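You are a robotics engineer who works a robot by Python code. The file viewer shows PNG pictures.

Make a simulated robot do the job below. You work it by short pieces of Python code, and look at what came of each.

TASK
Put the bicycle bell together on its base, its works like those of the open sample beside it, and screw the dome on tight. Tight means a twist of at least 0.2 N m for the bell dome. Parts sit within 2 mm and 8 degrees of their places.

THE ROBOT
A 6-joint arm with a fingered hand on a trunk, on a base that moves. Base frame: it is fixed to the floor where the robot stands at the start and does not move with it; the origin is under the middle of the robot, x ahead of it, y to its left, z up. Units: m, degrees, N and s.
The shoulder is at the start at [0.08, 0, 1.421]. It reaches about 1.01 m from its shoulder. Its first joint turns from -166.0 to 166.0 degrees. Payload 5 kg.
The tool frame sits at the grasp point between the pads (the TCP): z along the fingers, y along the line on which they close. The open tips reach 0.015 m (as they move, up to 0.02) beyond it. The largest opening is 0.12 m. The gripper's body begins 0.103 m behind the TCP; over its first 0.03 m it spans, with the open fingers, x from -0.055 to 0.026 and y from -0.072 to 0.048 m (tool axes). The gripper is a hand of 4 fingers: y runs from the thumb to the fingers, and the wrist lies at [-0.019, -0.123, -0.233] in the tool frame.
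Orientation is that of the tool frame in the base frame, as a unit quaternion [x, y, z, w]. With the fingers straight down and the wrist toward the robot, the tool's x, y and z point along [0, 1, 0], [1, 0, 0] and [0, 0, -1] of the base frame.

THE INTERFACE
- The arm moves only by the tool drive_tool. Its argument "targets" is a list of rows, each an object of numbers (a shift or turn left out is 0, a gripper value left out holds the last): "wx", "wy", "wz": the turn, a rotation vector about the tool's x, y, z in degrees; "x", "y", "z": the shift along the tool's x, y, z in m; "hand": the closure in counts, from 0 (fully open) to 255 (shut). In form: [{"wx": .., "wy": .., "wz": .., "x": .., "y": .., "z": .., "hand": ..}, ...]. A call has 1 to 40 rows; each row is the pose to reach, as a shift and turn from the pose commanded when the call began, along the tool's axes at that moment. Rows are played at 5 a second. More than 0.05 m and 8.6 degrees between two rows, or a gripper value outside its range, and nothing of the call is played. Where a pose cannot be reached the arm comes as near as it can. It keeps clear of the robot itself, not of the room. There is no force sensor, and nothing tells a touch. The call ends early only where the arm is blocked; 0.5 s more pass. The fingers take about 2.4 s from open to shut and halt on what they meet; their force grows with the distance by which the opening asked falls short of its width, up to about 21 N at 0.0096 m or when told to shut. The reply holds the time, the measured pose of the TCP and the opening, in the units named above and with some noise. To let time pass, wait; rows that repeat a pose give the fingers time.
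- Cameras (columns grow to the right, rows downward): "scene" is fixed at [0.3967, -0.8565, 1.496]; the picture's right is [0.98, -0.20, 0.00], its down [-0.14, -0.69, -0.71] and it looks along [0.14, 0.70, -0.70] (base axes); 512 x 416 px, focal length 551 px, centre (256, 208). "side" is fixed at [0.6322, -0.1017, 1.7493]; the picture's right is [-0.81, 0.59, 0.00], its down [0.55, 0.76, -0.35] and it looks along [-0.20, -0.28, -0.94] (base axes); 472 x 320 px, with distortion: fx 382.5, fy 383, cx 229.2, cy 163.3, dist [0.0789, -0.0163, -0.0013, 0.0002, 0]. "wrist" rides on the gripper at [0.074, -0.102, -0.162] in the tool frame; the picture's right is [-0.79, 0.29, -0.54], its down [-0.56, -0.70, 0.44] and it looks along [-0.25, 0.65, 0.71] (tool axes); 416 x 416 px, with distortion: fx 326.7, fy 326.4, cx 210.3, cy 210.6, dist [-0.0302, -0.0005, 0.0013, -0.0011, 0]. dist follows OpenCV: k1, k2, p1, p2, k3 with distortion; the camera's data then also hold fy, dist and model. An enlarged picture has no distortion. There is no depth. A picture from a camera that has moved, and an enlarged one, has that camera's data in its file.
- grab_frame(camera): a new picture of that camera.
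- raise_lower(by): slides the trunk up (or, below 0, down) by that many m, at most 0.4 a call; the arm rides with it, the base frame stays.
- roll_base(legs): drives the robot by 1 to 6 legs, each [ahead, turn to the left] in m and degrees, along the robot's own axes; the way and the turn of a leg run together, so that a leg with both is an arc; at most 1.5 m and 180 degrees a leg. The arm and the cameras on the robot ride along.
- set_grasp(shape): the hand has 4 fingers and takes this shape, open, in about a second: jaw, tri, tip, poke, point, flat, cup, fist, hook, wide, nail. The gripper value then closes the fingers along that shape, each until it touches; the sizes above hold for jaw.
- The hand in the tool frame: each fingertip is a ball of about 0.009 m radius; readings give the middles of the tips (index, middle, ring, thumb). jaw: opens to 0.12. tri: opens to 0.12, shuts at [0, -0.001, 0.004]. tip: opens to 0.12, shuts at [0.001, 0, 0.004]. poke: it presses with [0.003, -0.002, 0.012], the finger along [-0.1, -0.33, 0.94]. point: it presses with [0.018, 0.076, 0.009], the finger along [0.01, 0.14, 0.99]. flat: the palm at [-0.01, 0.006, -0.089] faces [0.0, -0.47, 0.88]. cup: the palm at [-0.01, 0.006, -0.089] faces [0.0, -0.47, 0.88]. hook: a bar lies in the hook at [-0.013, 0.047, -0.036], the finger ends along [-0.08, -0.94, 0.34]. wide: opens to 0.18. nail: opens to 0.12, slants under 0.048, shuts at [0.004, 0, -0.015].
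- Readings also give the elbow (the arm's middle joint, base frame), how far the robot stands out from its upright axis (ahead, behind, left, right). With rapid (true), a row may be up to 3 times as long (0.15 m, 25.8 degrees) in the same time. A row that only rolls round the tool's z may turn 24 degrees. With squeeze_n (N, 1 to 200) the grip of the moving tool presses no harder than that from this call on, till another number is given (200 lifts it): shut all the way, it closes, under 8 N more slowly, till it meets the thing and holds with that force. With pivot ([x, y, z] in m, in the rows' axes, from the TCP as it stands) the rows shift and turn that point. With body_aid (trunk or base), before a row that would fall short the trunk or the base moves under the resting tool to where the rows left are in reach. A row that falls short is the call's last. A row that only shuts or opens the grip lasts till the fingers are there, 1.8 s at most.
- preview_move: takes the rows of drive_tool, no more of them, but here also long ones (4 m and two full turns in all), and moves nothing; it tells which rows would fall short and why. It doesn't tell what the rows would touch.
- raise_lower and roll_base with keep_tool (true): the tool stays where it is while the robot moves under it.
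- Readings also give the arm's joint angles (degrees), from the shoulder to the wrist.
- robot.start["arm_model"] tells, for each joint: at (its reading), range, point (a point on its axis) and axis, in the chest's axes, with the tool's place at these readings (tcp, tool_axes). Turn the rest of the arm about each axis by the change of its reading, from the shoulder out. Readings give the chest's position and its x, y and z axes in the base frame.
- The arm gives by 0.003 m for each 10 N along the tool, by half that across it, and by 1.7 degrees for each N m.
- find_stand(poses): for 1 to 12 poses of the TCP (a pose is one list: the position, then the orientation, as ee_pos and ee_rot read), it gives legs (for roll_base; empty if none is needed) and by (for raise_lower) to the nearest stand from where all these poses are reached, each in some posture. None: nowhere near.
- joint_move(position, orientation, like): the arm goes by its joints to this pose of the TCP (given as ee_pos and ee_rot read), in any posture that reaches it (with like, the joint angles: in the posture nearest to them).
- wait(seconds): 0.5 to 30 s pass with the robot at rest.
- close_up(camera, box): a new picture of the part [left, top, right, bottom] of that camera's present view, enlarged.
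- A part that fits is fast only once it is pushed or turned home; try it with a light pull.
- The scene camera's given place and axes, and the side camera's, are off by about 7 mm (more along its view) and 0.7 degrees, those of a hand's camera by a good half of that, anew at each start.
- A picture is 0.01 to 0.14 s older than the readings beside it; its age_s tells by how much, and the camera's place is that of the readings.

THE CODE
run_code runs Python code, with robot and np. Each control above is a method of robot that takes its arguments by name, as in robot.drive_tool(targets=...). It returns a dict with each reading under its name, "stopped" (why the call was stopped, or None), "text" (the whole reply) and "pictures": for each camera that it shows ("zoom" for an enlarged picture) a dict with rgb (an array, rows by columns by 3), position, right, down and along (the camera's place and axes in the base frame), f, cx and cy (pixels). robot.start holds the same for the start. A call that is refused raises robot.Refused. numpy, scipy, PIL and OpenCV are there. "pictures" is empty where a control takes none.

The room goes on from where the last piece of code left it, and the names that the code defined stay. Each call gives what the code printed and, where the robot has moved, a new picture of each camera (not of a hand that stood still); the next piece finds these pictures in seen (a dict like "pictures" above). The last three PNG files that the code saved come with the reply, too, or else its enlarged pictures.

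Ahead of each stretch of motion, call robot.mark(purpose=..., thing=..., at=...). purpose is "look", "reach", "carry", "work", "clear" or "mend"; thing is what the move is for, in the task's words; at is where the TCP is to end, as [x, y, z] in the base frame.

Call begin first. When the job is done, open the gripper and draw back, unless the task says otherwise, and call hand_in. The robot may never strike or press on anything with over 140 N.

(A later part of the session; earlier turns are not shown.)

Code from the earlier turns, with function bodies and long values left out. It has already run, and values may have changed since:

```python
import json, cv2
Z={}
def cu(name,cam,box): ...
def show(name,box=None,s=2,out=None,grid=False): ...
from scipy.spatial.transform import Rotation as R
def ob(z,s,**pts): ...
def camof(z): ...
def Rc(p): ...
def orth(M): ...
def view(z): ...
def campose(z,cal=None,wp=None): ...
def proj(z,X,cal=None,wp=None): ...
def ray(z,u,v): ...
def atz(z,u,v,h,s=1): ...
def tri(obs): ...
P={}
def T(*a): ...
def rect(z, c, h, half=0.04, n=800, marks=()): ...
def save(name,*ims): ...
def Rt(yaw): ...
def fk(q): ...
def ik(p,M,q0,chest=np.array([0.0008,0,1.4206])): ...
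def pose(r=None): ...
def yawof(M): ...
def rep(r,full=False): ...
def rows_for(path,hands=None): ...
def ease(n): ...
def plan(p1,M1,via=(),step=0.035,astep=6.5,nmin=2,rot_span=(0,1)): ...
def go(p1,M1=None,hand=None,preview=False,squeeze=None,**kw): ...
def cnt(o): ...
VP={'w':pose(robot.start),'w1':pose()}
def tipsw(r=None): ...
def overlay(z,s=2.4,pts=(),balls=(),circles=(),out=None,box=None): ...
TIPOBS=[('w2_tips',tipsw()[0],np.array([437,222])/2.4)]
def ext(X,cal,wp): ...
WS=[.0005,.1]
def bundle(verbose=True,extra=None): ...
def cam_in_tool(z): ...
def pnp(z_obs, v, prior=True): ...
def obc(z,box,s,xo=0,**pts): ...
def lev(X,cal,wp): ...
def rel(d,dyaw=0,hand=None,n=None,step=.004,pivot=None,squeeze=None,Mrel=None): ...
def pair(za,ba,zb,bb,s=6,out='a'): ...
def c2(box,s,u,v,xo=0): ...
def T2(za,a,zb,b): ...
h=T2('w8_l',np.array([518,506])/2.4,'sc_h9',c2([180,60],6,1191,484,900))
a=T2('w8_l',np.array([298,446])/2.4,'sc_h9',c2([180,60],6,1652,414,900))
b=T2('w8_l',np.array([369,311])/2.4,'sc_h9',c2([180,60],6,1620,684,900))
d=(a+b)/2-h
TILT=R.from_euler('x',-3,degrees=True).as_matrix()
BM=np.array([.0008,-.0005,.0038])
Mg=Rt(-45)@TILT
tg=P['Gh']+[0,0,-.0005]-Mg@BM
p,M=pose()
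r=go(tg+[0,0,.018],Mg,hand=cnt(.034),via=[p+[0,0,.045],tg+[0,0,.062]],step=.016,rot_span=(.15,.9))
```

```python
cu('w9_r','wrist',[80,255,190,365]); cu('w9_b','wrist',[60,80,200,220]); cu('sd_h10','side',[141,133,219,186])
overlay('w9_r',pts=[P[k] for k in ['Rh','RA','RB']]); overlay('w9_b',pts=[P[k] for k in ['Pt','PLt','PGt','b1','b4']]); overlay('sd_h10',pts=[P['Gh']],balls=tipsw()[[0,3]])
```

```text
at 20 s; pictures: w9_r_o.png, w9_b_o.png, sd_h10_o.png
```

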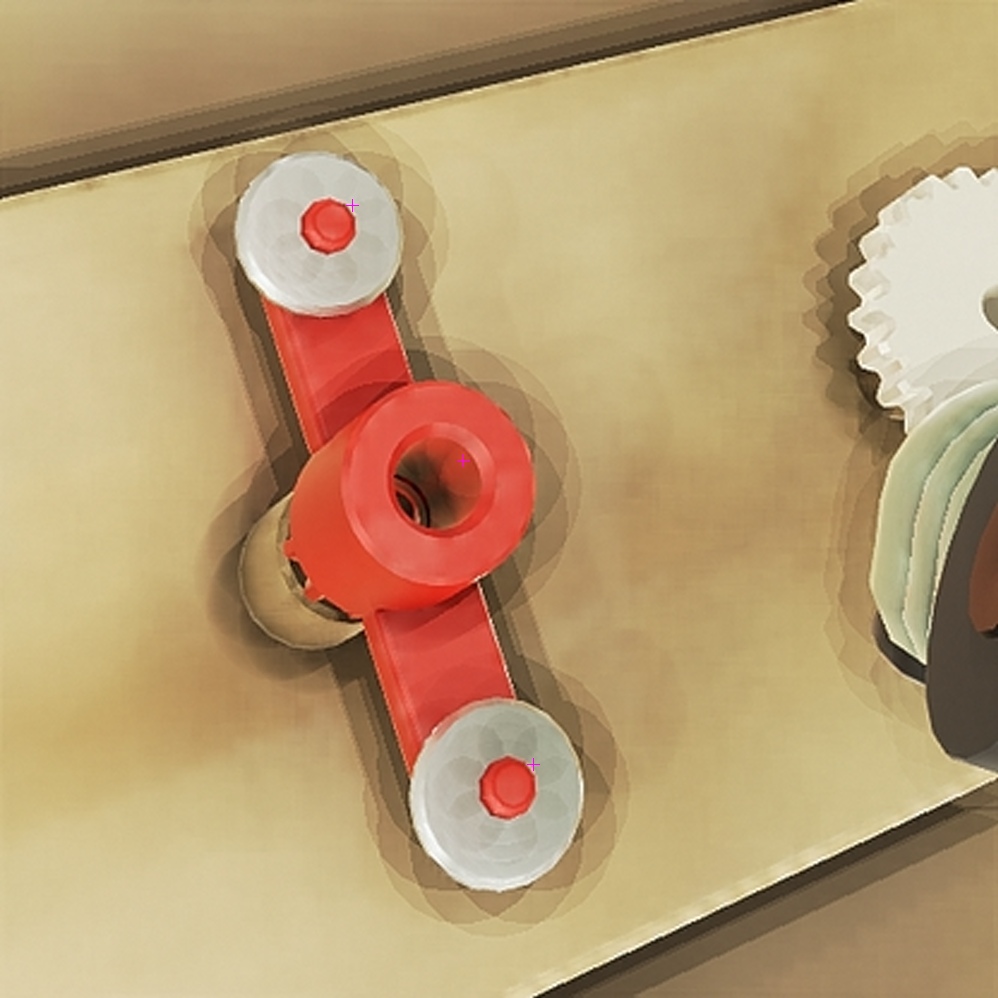

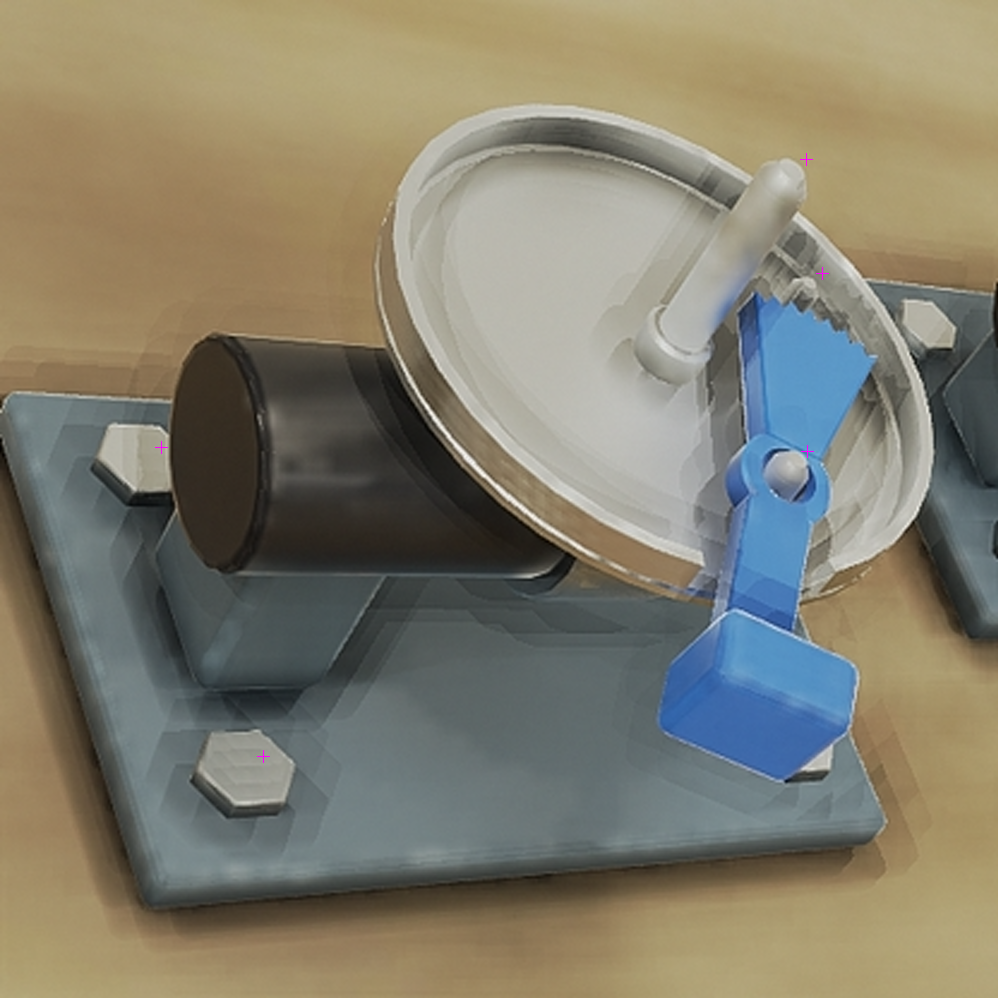

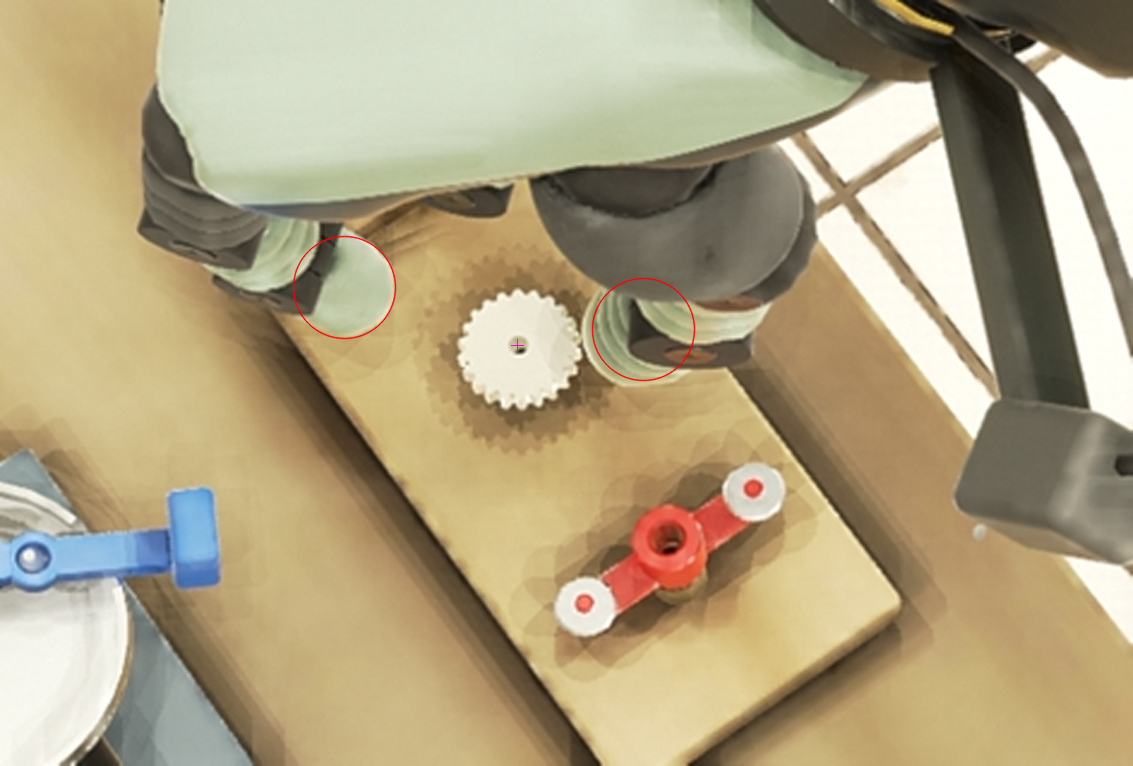

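```python
ob('w9_r',2.4,RB=(333,223),RA=(513,784),Rh=(442,479))
ob('w9_g',2.4,Gh=(433,634))
ob('w9_b',2.4,Pt=(790,171),PLt=(792,462),b1=(245,767),s1=(929,322))
TIPOBS.append(('w9_g',tipsw()[0],np.array([621,311])/2.4))
TIPOBS.append(('sd_h10',tipsw()[0],np.array([344,283])/2.4))
def ext(X,cal,wp):
    r=lev(X,cal,wp)
    for z,Xw,uv in TIPOBS:
        pos,_=campose(z,cal,{}); sig=Z[z]['f']*.0007/np.linalg.norm(Xw-pos)
        r+=list((proj(z,Xw,cal,{})-uv)/sig)
    return r
bundle(verbose=['Gh','Rh','RA','RB','PGt','Pt','PLt','PGb','b1','sGh','sRA','sRB','sPt'])
print([(proj(z,Xw,None,{})-uv).round(1) for z,Xw,uv in TIPOBS])
def truepose(v,z):
    # tool pose from the landmark-corrected wrist camera
    pos,C=campose(z); return pos,C
CT=[cam_in_tool(z) for z in ['w_base','w1_board','w2_board','w3_l','w4_l','w5_l','w6_l','w7_l','w8_l','w9_g']]
ct=np.mean([a for a,b in CT],0); CR=orth(np.mean([b for a,b in CT],0)); print(ct,np.std([a for a,b in CT],0))
def toolpose(z):
    pos,C=campose(z); M=C@CR.T; return pos-M@ct,M
for z in ['w_base','w1_board','w2_board','w3_l','w5_l','w9_g']:
    a,M=toolpose(z); print(z,a,(a-VP[view(z)][0])*1000,np.degrees(R.from_matrix(M@VP[view(z)][1].T).as_rotvec()).round(2))
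```

```text
scene [ 9.0859 -7.9642  9.6907] [1.0671 0.2655 0.0821]
side [-1.0102  1.0134 -1.0322] [-0.0679  0.0338 -0.2014]
wrist [-1.7314 -0.0877 -0.2502] [-0.463   0.1017 -0.2042]
w [-0.22 -0.16  0.25] [-0.02 -0.03  0.1 ]
w1 [-0.22  0.3  -0.37] [0.12 0.04 0.01]
w2 [ 0.08 -0.01  0.36] [-0.01 -0.03 -0.03]
w3 [ 0.04  0.15 -0.05] [ 0.03 -0.    0.  ]
w5 [ 0.08  0.15 -0.81] [ 0.04 -0.11  0.02]
w9 [ 0.44 -0.3   0.34] [-0.15 -0.01 -0.21]
Gh [ 0.5327 -0.4688  0.8262] [0.4, 0.3, 0.4, 0.4, 0.1, 0.8, 0.1, 1.6]
PGb [ 0.647  -0.4821  0.8533] [1.5, 0.4, 1.2]
PGt [ 0.6468 -0.4821  0.8614] [0.5, 1.0, 0.3, 0.7]
PLt [ 0.6247 -0.4717  0.8602] [0.5, 0.6, 1.6, 1.2, 0.5]
Pt [ 0.6427 -0.4677  0.8796] [0.4, 0.5, 0.8, 0.6, 0.8, 0.4, 0.5]
RA [ 0.5141 -0.4209  0.8283] [0.2, 0.3, 0.1, 0.1]
RB [ 0.5501 -0.4206  0.8283] [0.3, 0.1, 0.3, 0.2]
Rh [ 0.5321 -0.4207  0.8319] [0.3, 0.5, 0.6, 0.2]
b1 [ 0.6231 -0.4339  0.8094] [0.1, 0.4, 0.1, 0.4, 0.2]
sGh [ 0.6782 -0.6018  0.8614] [0.2, 0.1, 0.1]
sPt [ 0.6741 -0.5872  0.8795] [0.8, 0.8, 0.3, 0.8, 0.8, 1.0]
sRA [ 0.6585 -0.5965  0.8678] [0.5, 0.3, 0.7, 0.2]
sRB [ 0.6895 -0.5782  0.8678] [0.1, 0.6, 0.5, 0.4, 0.6]
[array([-5.3, -2.1]), array([ 2.8, -0.2]), array([ 1.4, -1.2]), array([-0.5,  1.6])]
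[ 0.0745 -0.102  -0.161 ] [0.0009 0.0009 0.0009]
w_base [ 0.2998 -0.5156  1.0569] [-0.336  -0.1016  0.9537] [ 0.07 -0.06  0.14]
w1_board [ 0.5141 -0.5176  1.0576] [ 0.7834  0.7264 -0.0439] [ 0.16 -0.    0.04]
w2_board [ 0.5131 -0.517   0.888 ] [-0.7459  1.0399 -0.3595] [-0.14  0.01 -0.18]
w3_l [ 0.511  -0.5168  0.8246] [-0.2373  0.7546  0.337 ] [0.05 0.06 0.03]
w5_l [ 0.6012 -0.4572  0.8767] [-1.0338  1.3285 -0.4653] [-0.02 -0.09  0.14]
w9_g [ 0.5335 -0.4699  0.8491] [-0.5795  0.5525  0.1756] [-0.06  0.05 -0.25]
at 20 s; pictures: none, as the robot has not moved
```

```python
BM=np.array([.0007,-.0004,.0039])
a,M=toolpose('w9_g'); g=atz('w9_g',433,634,P['Gh'][2],2.4); g=(g+P['Gh'])/2
tg=g+[0,0,-.0007]-M@BM; print(tg,tg-a)
r=rel(tg-a,step=.005,hand=cnt(.030))
VP['w10']=pose(); print(r['fingertips'],tipsw()[[0,3]])
cu('w10_g','wrist',[130,200,270,340]); cu('w10_r','wrist',[80,245,190,355]); cu('sd_h11','side',[141,133,219,186])
overlay('w10_g',pts=[P['Gh']],balls=tipsw()[[0,3]]); overlay('w10_r',pts=[P[k] for k in ['Rh','RA','RB']]); overlay('sd_h11',pts=[P['Gh']],balls=tipsw()[[0,3]])
```

```text
[ 0.5321 -0.4695  0.8294] [-0.0014  0.0005 -0.0197]
t 21.2 p [ 0.5325 -0.4706  0.8287] yaw -45.19 zaxis [ 0.0428 -0.0408 -0.9983] open 0.0304 stopped None q [48.6, 25.6, 0.0, 97.3, 2.2, -82.7, -2.7]
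[[0.0008, 0.0237, 0.0051], [-0.0118, -0.0046, -0.0561], [-0.033, -0.0081, -0.0661], [-0.0005, -0.0261, 0.0032]] [[ 0.55   -0.487   0.825 ]
 [ 0.5139 -0.4526  0.824 ]]
at 21 s; pictures: scene, wrist, side, w10_g_o.png, w10_r_o.png, sd_h11_o.png
```

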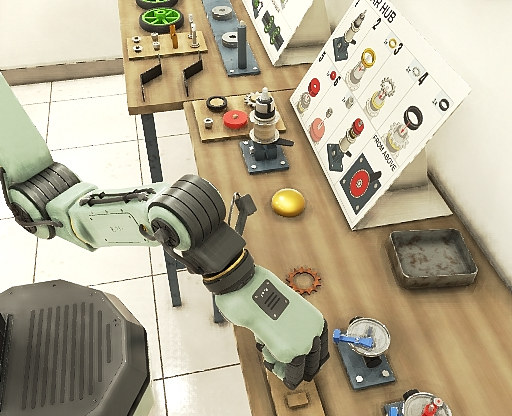

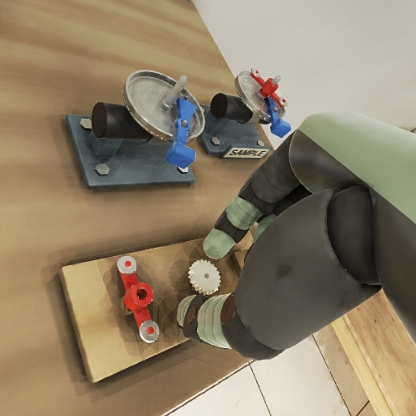

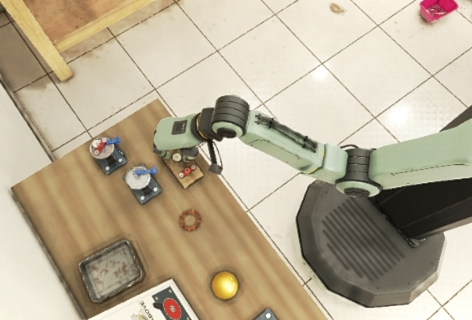

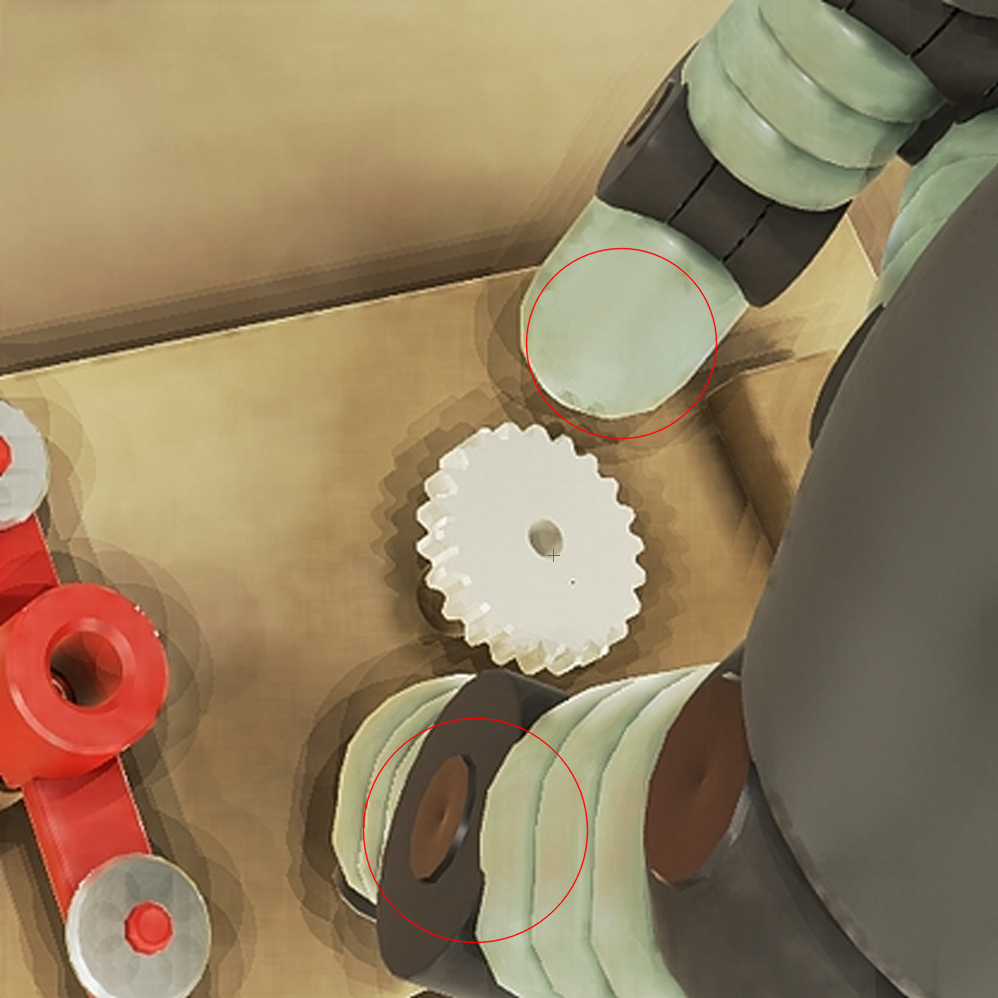

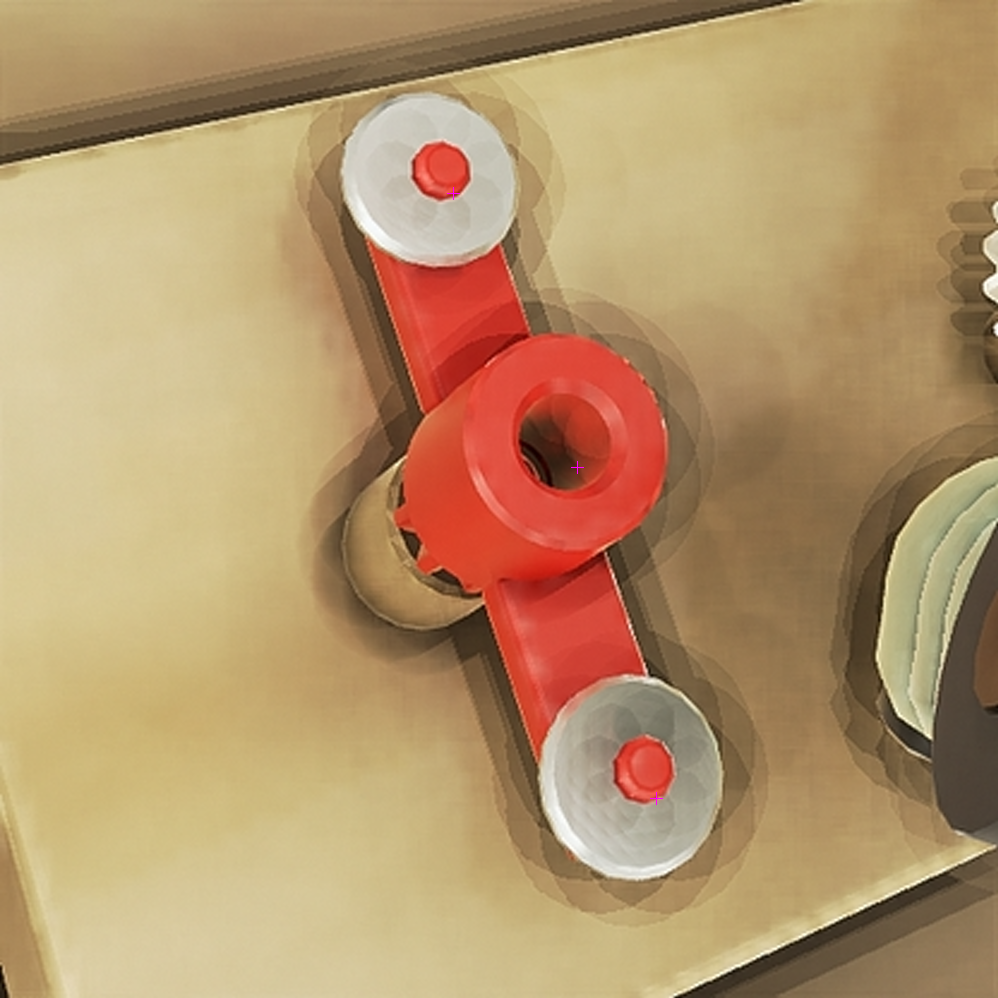

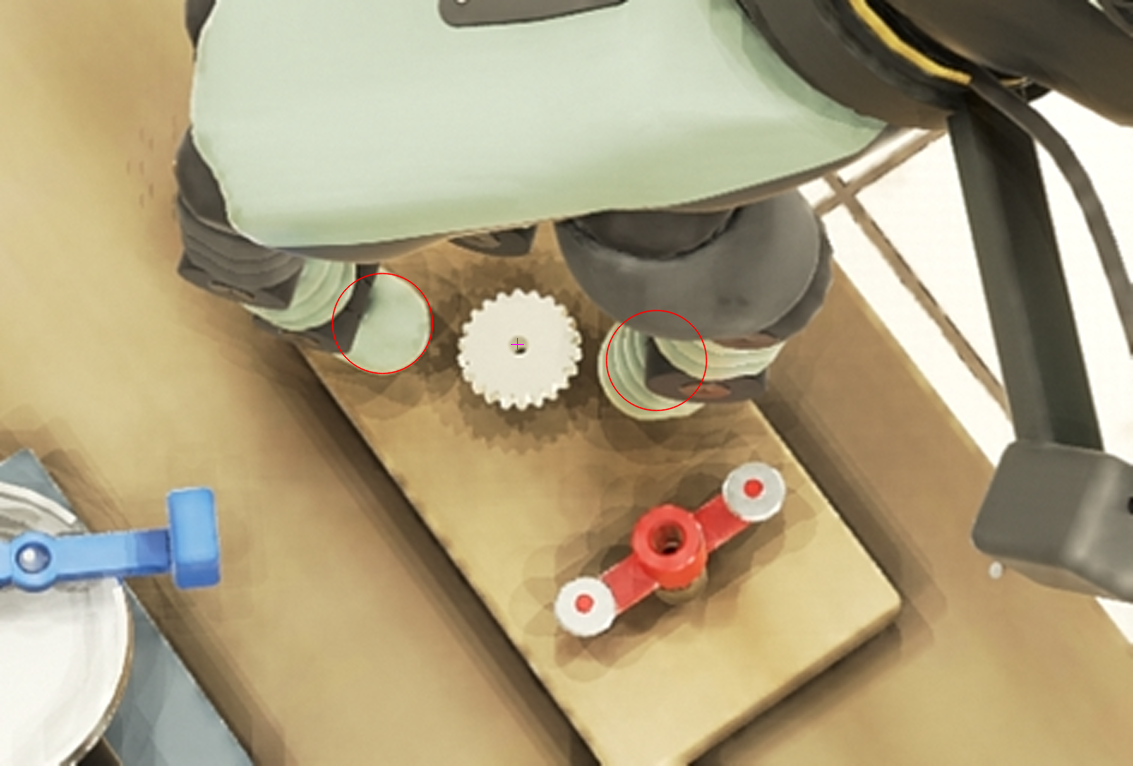

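```python
WS[:]=[.0008,.15]
cu('w10_b','wrist',[60,60,200,200]); overlay('w10_b',pts=[P[k] for k in ['Pt','PLt','b1']])
ob('w10_r',2.4,RB=(447,166),RA=(651,765),Rh=(572,436)); ob('w10_g',2.4,Gh=(545,538))
bundle(verbose=['Gh','Rh','PGt','Pt'])
CT=[cam_in_tool(z) for z in ['w_base','w1_board','w2_board','w3_l','w4_l','w5_l','w6_l','w7_l','w8_l','w9_g','w10_g']]
ct=np.mean([a for a,b in CT],0); CR=orth(np.mean([b for a,b in CT],0))
a,M=toolpose('w10_g'); print(a,'gear top from ball middle, tool axes',M.T@(P['Gh']-a)-BM, 'ball mid z',(a+M@BM)[2])
```

```text
scene [ 8.2662 -8.4824  8.8231] [1.0823 0.354  0.0758]
side [-0.8037  1.1135 -2.6504] [-0.096   0.0173 -0.1307]
wrist [-1.7819 -0.26   -1.1839] [-0.4613  0.1175 -0.1346]
w [-0.18 -0.36  0.28] [-0.01 -0.05  0.13]
w1 [-0.35  0.35 -0.37] [0.11 0.02 0.01]
w10 [-1.04  0.47  0.27] [-0.05  0.04 -0.05]
w2 [ 0.2  -0.16  0.27] [ 0.01 -0.03 -0.05]
w3 [ 0.16  0.11 -0.13] [ 0.05 -0.02  0.01]
w5 [-0.06  0.17 -0.97] [ 0.04 -0.16  0.05]
w9 [ 1.25 -0.31  0.26] [-0.18  0.04 -0.27]
Gh [ 0.5332 -0.4685  0.8264] [0.5, 0.2, 0.4, 0.6, 0.0, 0.8, 0.1, 1.6, 0.6]
PGt [ 0.6474 -0.482   0.8618] [0.5, 1.0, 0.3, 0.7]
Pt [ 0.6433 -0.4675  0.88  ] [0.4, 0.5, 0.8, 0.6, 0.7, 0.3, 0.4]
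Rh [ 0.5327 -0.4204  0.8322] [0.2, 0.7, 0.6, 0.3, 0.3]
[ 0.5322 -0.4703  0.8282] gear top from ball middle, tool axes [ 0.0012 -0.0003 -0.0021] ball mid z 0.8242820475464522
at 21 s; pictures: w10_b_o.png
```

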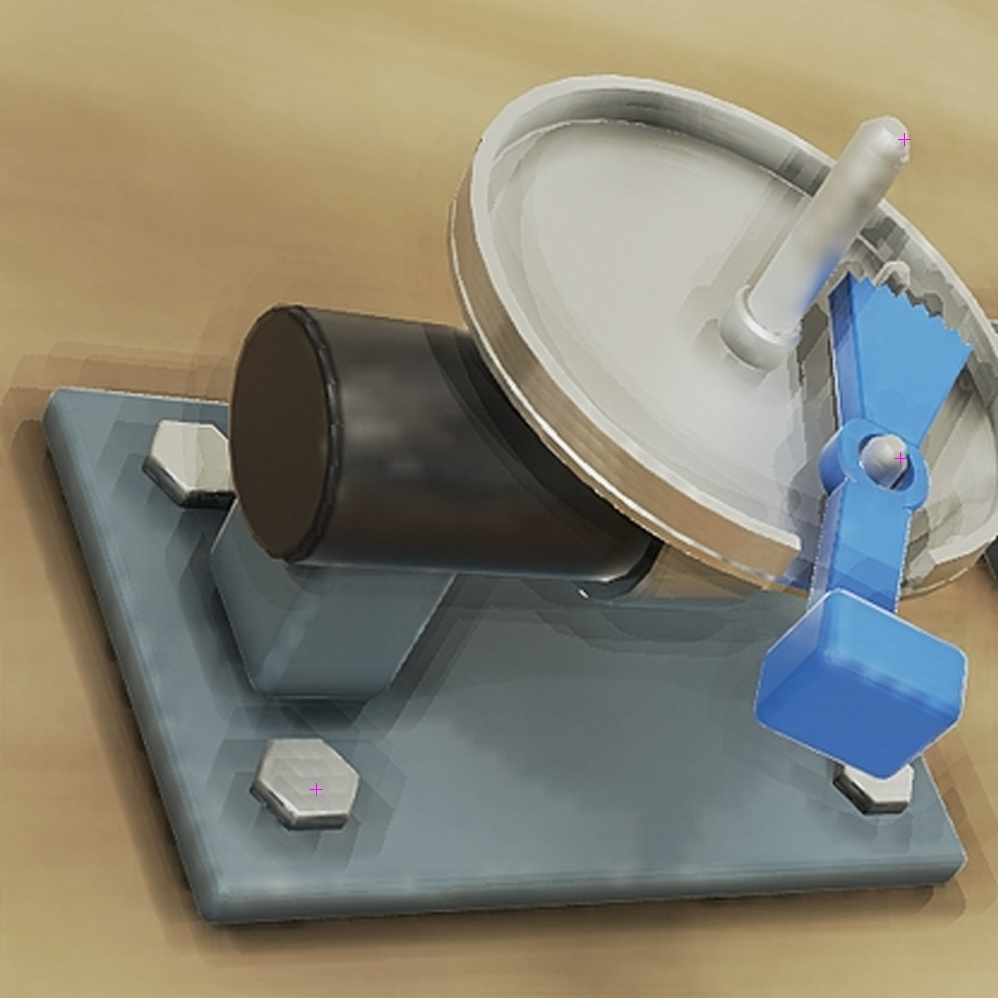

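```python
ob('w10_b',2.4,Pt=(891,127),PLt=(889,447),b1=(309,778))
p,M=pose()
d=M@np.array([.001,0,-.0012])
rows=rows_for([(p+d,M)]*3,[cnt(.026),cnt(.026),255])
r=rep(robot.drive_tool(targets=rows,squeeze_n=8)); print(r['fingertips'])
VP['w11']=pose()
cu('w11_g','wrist',[130,200,270,340]); cu('w11_r','wrist',[80,245,190,355]); cu('sd_h12','side',[141,133,219,186])
show('w11_g',s=2.4); show('w11_r',s=2.4); show('sd_h12',s=2.4)
```

```text
t 23.1 p [ 0.5316 -0.4689  0.8294] yaw -45.19 zaxis [ 0.0428 -0.0408 -0.9983] open 0.0136 stopped None q [48.4, 25.6, 0.0, 97.6, 2.1, -82.9, -2.6]
[[0.0021, 0.0148, 0.0057], [-0.0112, -0.0034, -0.0622], [-0.0328, -0.0077, -0.0709], [0.0007, -0.0182, 0.0037]]
at 23 s; pictures: scene, wrist, side, w11_g_v.png, w11_r_v.png, sd_h12_v.png
```

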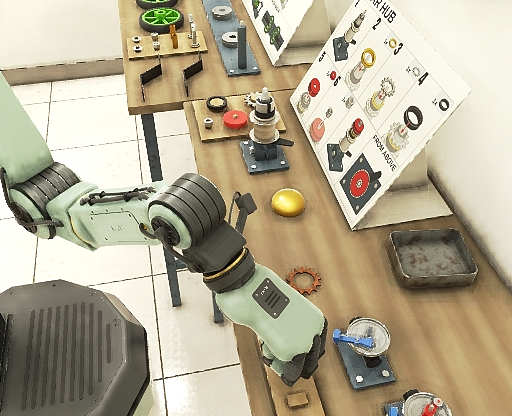

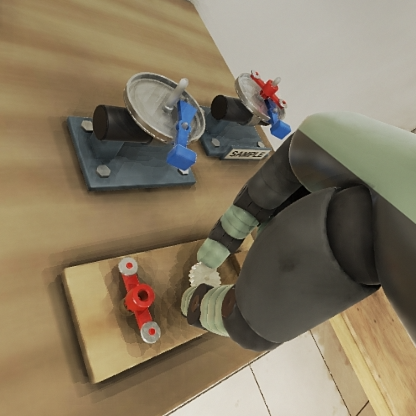

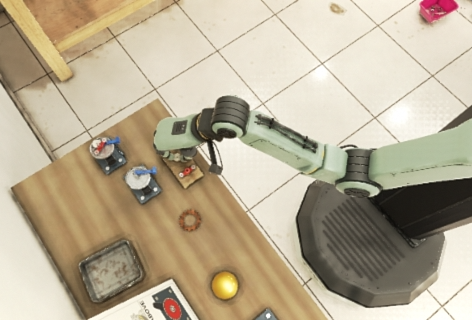

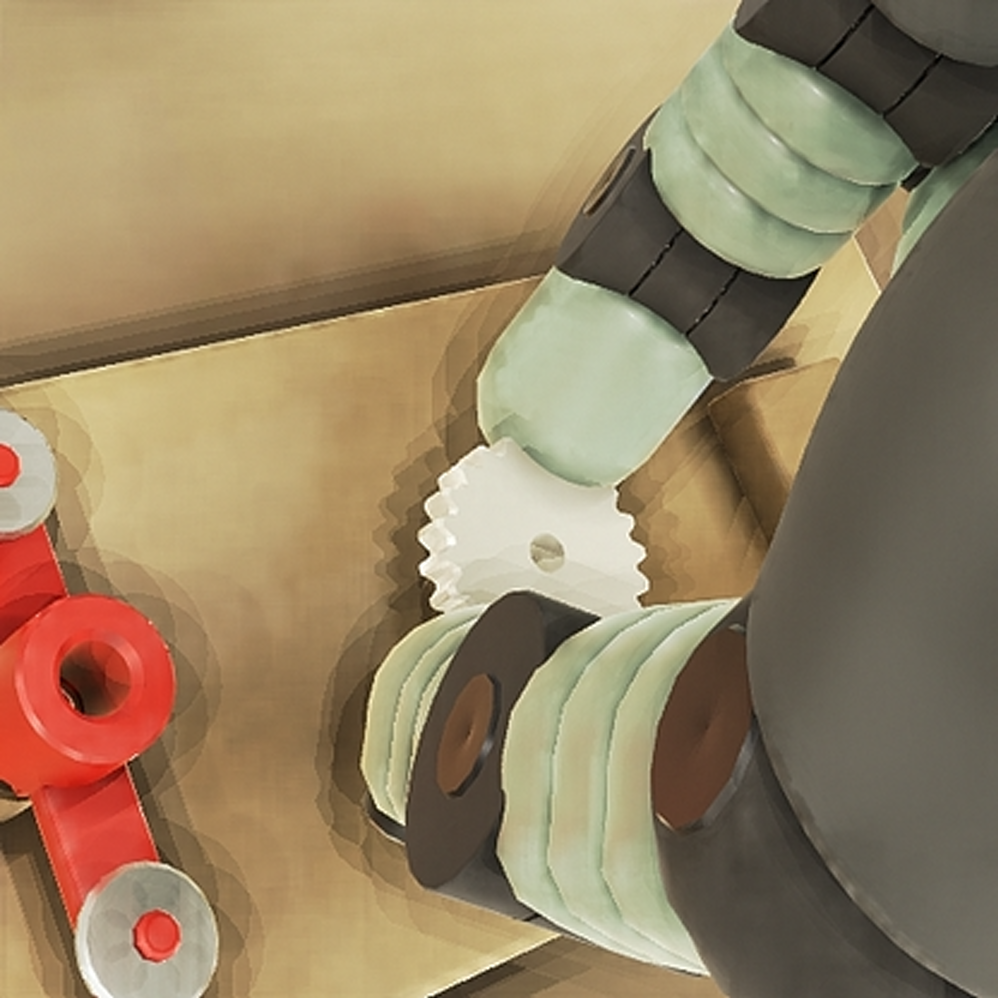

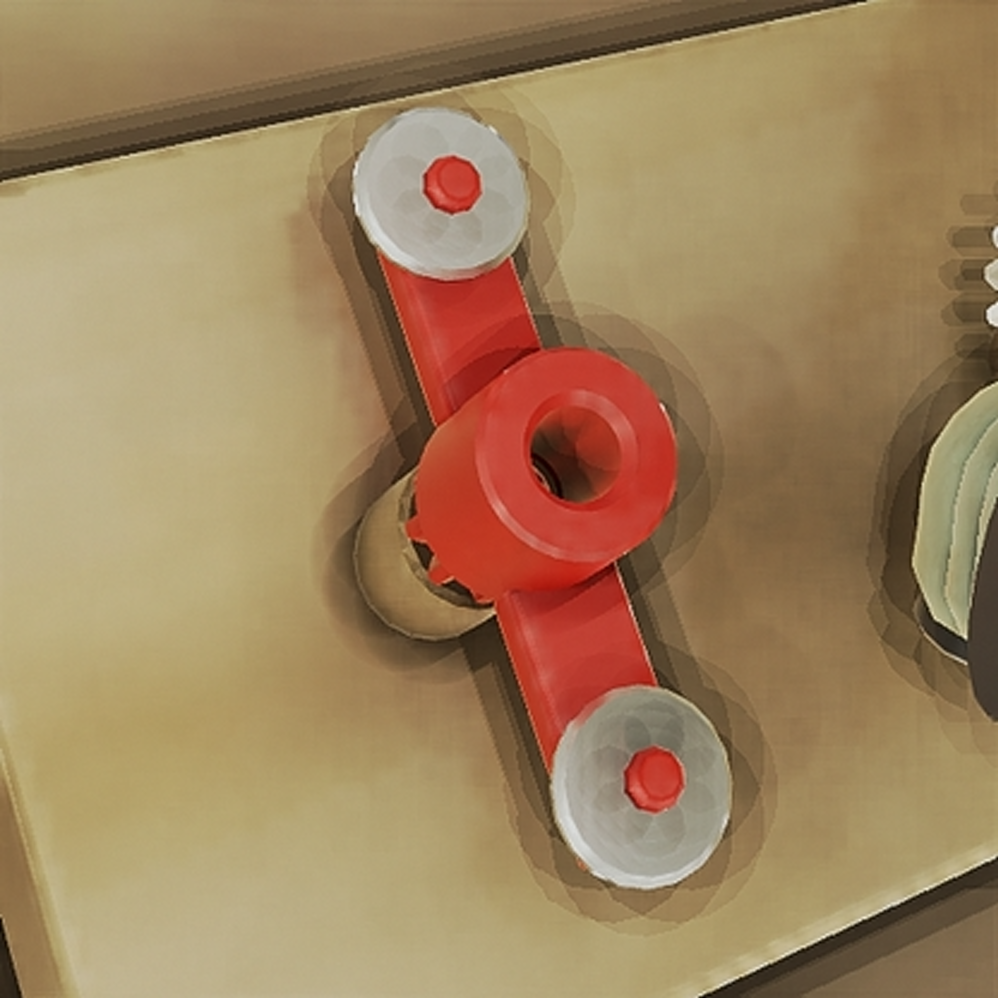

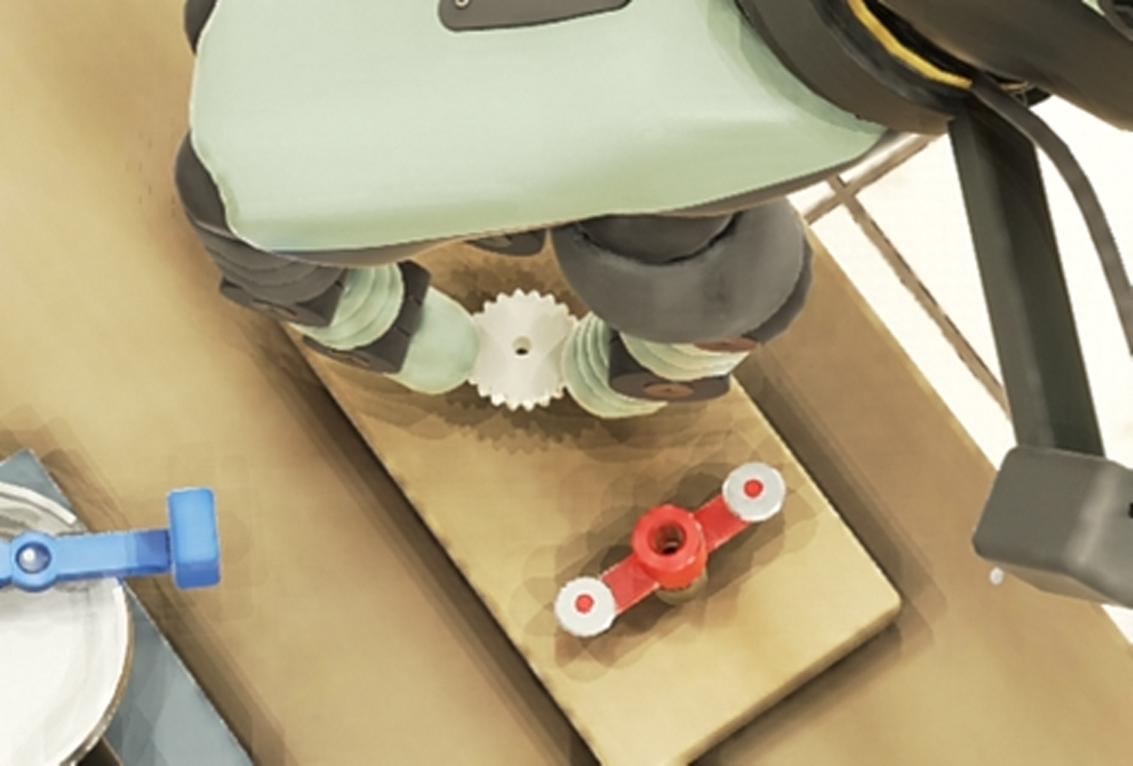

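```python
pnp([('w11_r',P['RB'],np.array([458,179])/2.4),('w11_r',P['RA'],np.array([661,775])/2.4),('w11_r',P['Rh'],np.array([583,448])/2.4)],'w11')
g=atz('w11_g',547,552,P['Gh'][2],2.4); print(g,atz('sd_h12',521,345,P['Gh'][2],2.4))
a,M=toolpose('w11_g'); gT=M.T@(g-a); print(gT)
pos,C=campose('w11_g'); GC=(g-pos)@C; GN=np.array([0,0,1.])@C
p,M0=pose(); M1=R.from_euler('z',55,degrees=True).as_matrix()@M0
tgt=np.array([P['PGt'][0]+.0005,P['PGt'][1]-.0025,.876])-M1@gT; print(tgt)
robot.mark(purpose='carry',thing='bell gear',at=[float(tgt[0]),float(tgt[1]+.0025),.869])
r=go(tgt,M1,via=[p+[0,0,.062],tgt+[-.012,-.018,.014]],step=.018,rot_span=(.1,.85))
VP['w12']=pose()
cu('w12_g','wrist',[130,200,270,340]); cu('sc_h13','scene',[320,312,405,395]); cu('sd_h13','side',[100,155,178,208])
pos,C=campose('w12_g'); Gw=pos+C@GC; print(Gw,C@GN)
for z in ['w12_g','sc_h13','sd_h13']: overlay(z,pts=[P['PGt'],P['Pt'],P['PLt'],Gw])
```

```text
w11 [-0.62 -0.15 -0.5 ] [ 0.01  0.07 -0.04] [ 0.3  0.2  0.1 -0.3 -0.4  0.2]
[ 0.5326 -0.4679  0.8264] [ 0.5327 -0.4682  0.8264]
[ 0.0009 -0.0012  0.0029]
[ 0.6491 -0.4851  0.879 ]
t 26.0 p [ 0.652  -0.4852  0.8775] yaw 9.97 zaxis [ 0.0482  0.017  -0.9987] open 0.0123 stopped None q [50.1, 54.2, 0.0, 52.2, 34.2, -85.0, -56.3]
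[ 0.6492 -0.4844  0.8753] [ 0.0061 -0.0056  1.    ]
at 26 s; pictures: scene, wrist, side, w12_g_o.png, sc_h13_o.png, sd_h13_o.png
```

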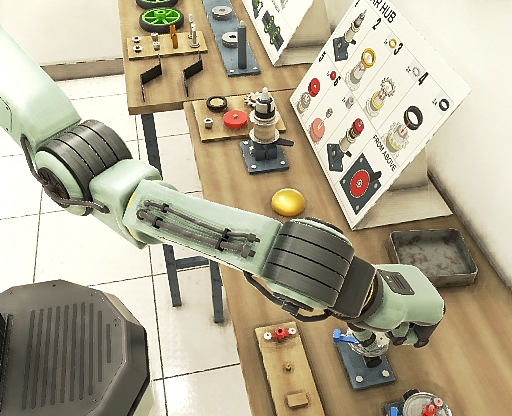

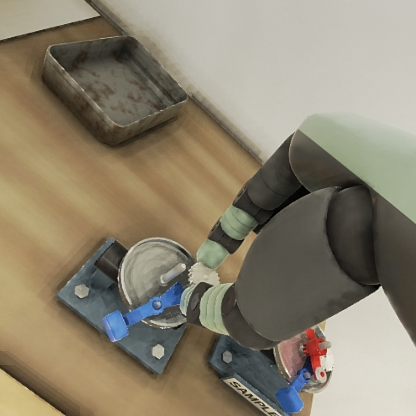

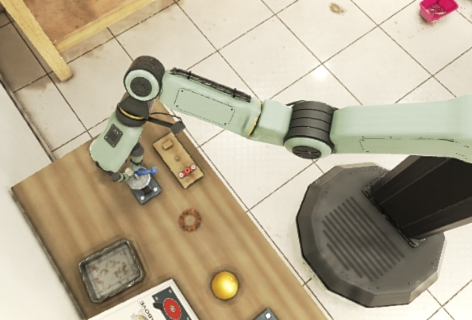

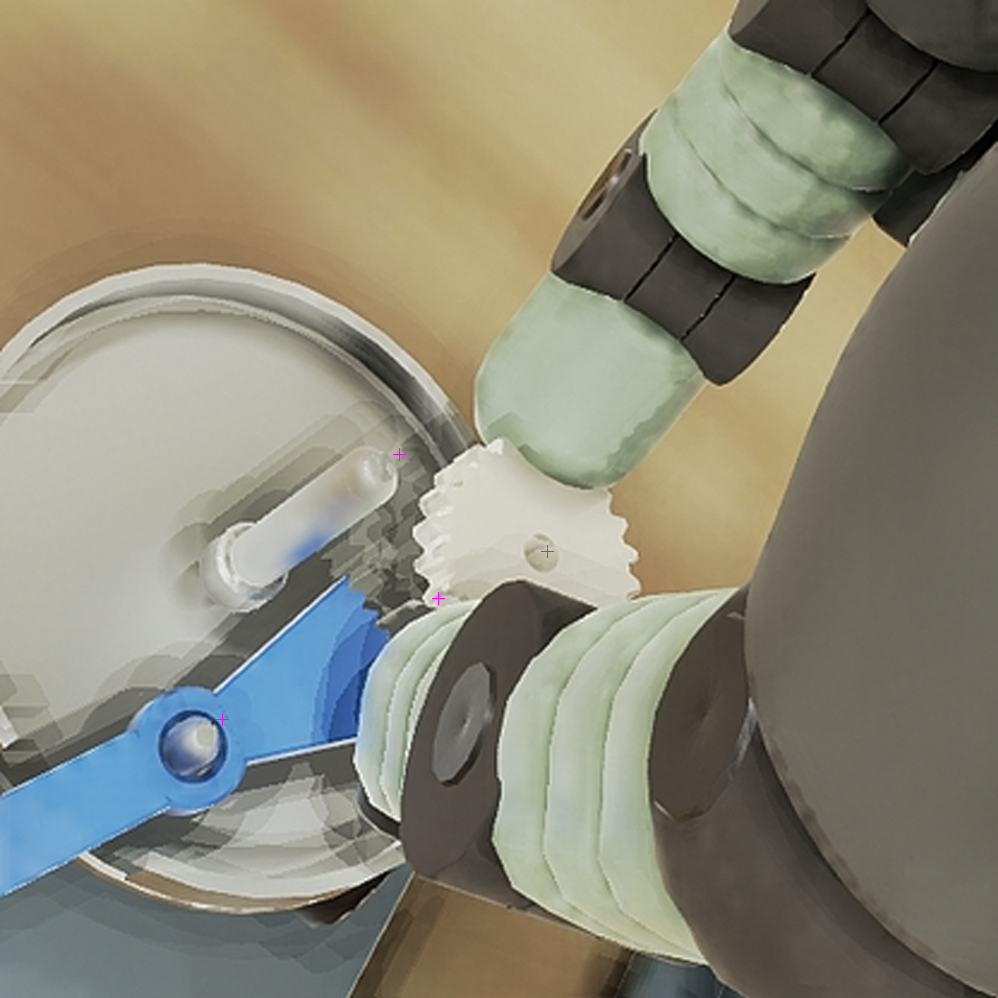

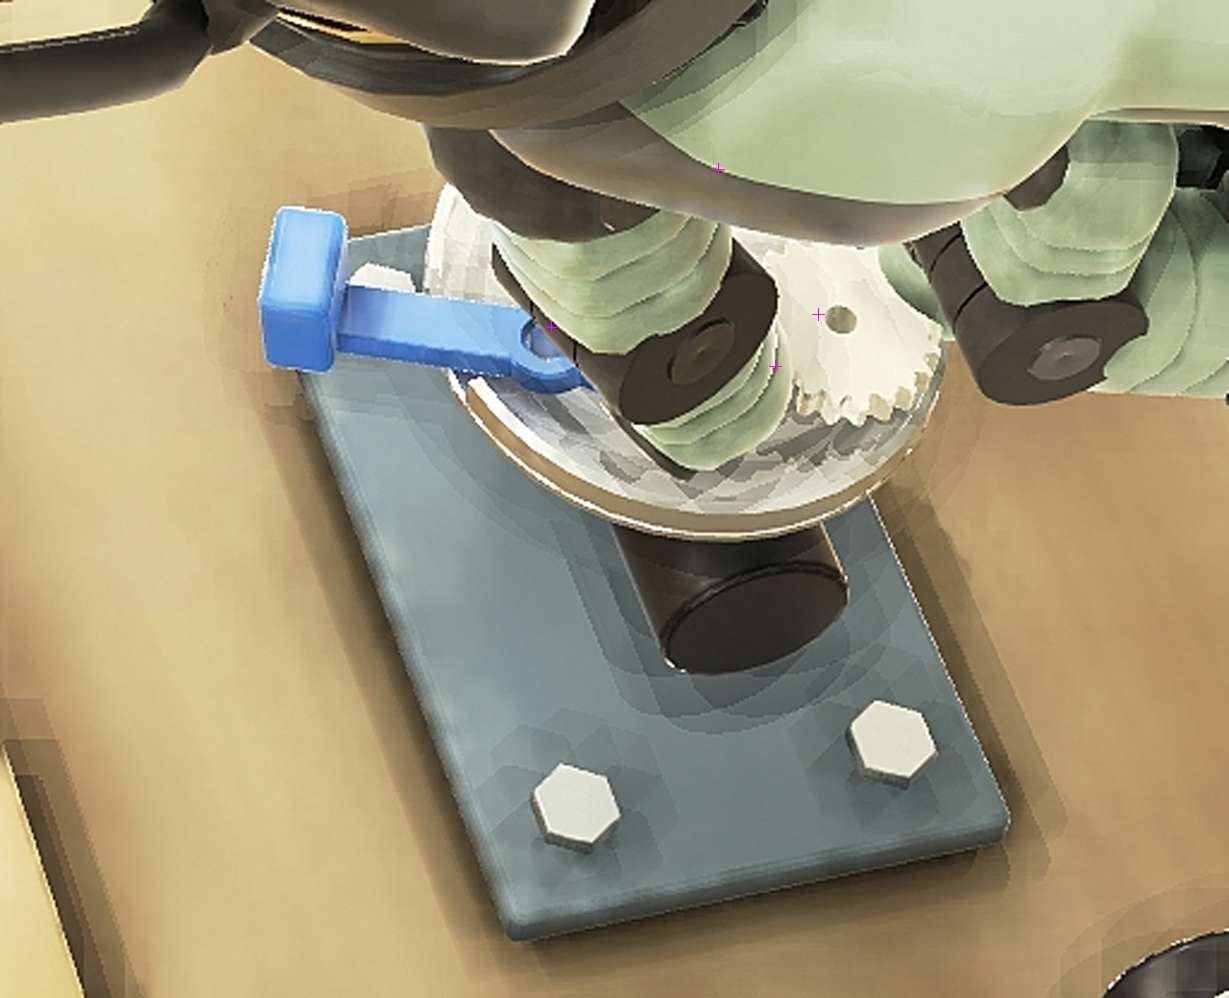

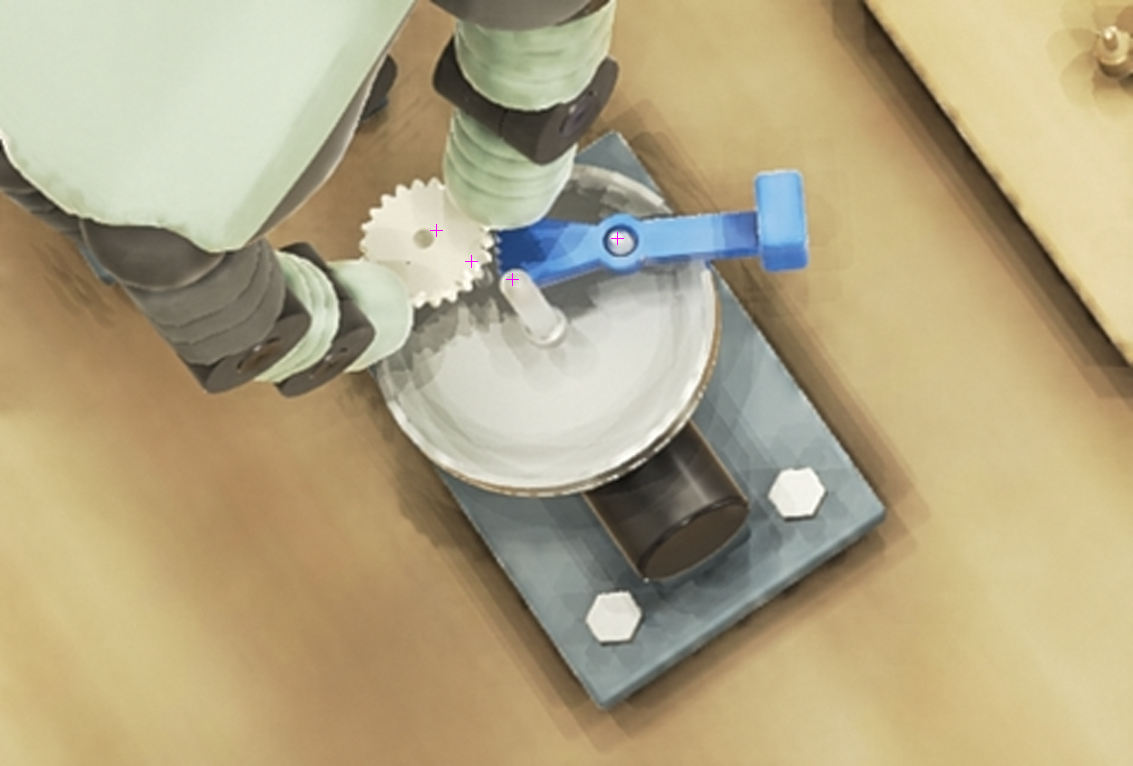

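```python
cu('w12_b','wrist',[50,240,190,380]); overlay('w12_b',pts=[P[k] for k in ['Pt','PLt','b1','b2']])
ob('w12_g',2.4,Pt=(380,466),PLt=(205,736),G12=(541,553)); ob('sc_h13',2.4,G12=(841,319)); ob('sd_h13',2.4,G12=(424,238))
bundle(verbose=['G12','Gh','PGt','Pt','PLt'])
def rect2(z,c,n=(0,0,1),half=.016,N=560,rads=(),marks=()):
    n=np.array(n,float); n/=np.linalg.norm(n); ex=np.cross([0,1,0],n); ex/=np.linalg.norm(ex); ey=np.cross(n,ex)
    g=(np.arange(N)+.5-N/2)*2*half/N; B,A=np.meshgrid(-g,-g)
    uv=proj(z,np.array(c)+A[...,None]*ex+B[...,None]*ey)-.5
    im=cv2.remap(Z[z]['rgb'],uv[...,0].astype('f4'),uv[...,1].astype('f4'),cv2.INTER_CUBIC); k=N/2/half
    for rr in rads: cv2.circle(im,(N*8-8,N*8-8),int(rr*k*16),(255,0,0),1,cv2.LINE_AA,4)
    return im
save('a',*[rect2(z,P['G12'],rads=[.0017,.011]) for z in ['w12_g','sc_h13','sd_h13']])
save('b',*[rect2(z,P['Gh'],rads=[.0017,.011]) for z in ['w10_g','sc_lever','sd_board6']])
```

```text
scene [ 8.3975 -7.9865  9.7875] [1.0562 0.317  0.042 ]
side [-1.1403  1.353  -0.9966] [-0.0558  0.0341 -0.1978]
wrist [-1.6506  0.2527 -0.2807] [-0.379   0.1088 -0.1456]
w [-0.23 -0.46  0.19] [-0.04  0.02  0.14]
w1 [-0.34  0.46 -0.52] [0.14 0.03 0.04]
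w10 [-1.47  0.61  0.28] [-0.03 -0.06 -0.19]
w12 [ 0.64 -0.34  0.32] [-0.   -0.1  -0.03]
w2 [ 0.23 -0.06  0.22] [ 0.03 -0.02 -0.01]
w3 [ 0.21  0.15 -0.11] [ 0.05 -0.02  0.02]
w5 [ 0.03  0.13 -1.1 ] [ 0.05 -0.16  0.06]
w9 [ 0.96 -0.18  0.24] [-0.18  0.1  -0.22]
G12 [ 0.6512 -0.4851  0.8738] [0.2, 0.4, 0.3]
Gh [ 0.5328 -0.4688  0.826 ] [0.5, 0.2, 0.5, 0.6, 0.1, 0.8, 0.1, 1.4, 0.9]
PGt [ 0.647  -0.4821  0.8613] [0.4, 1.1, 0.3, 0.6]
PLt [ 0.6249 -0.4717  0.86  ] [0.4, 0.8, 1.5, 1.3, 0.4, 0.3, 0.5]
Pt [ 0.6429 -0.4676  0.8795] [0.5, 0.5, 0.5, 0.6, 0.8, 0.1, 0.7, 0.3, 0.7]
at 26 s; pictures: w12_b_o.png, a.png, b.png
```

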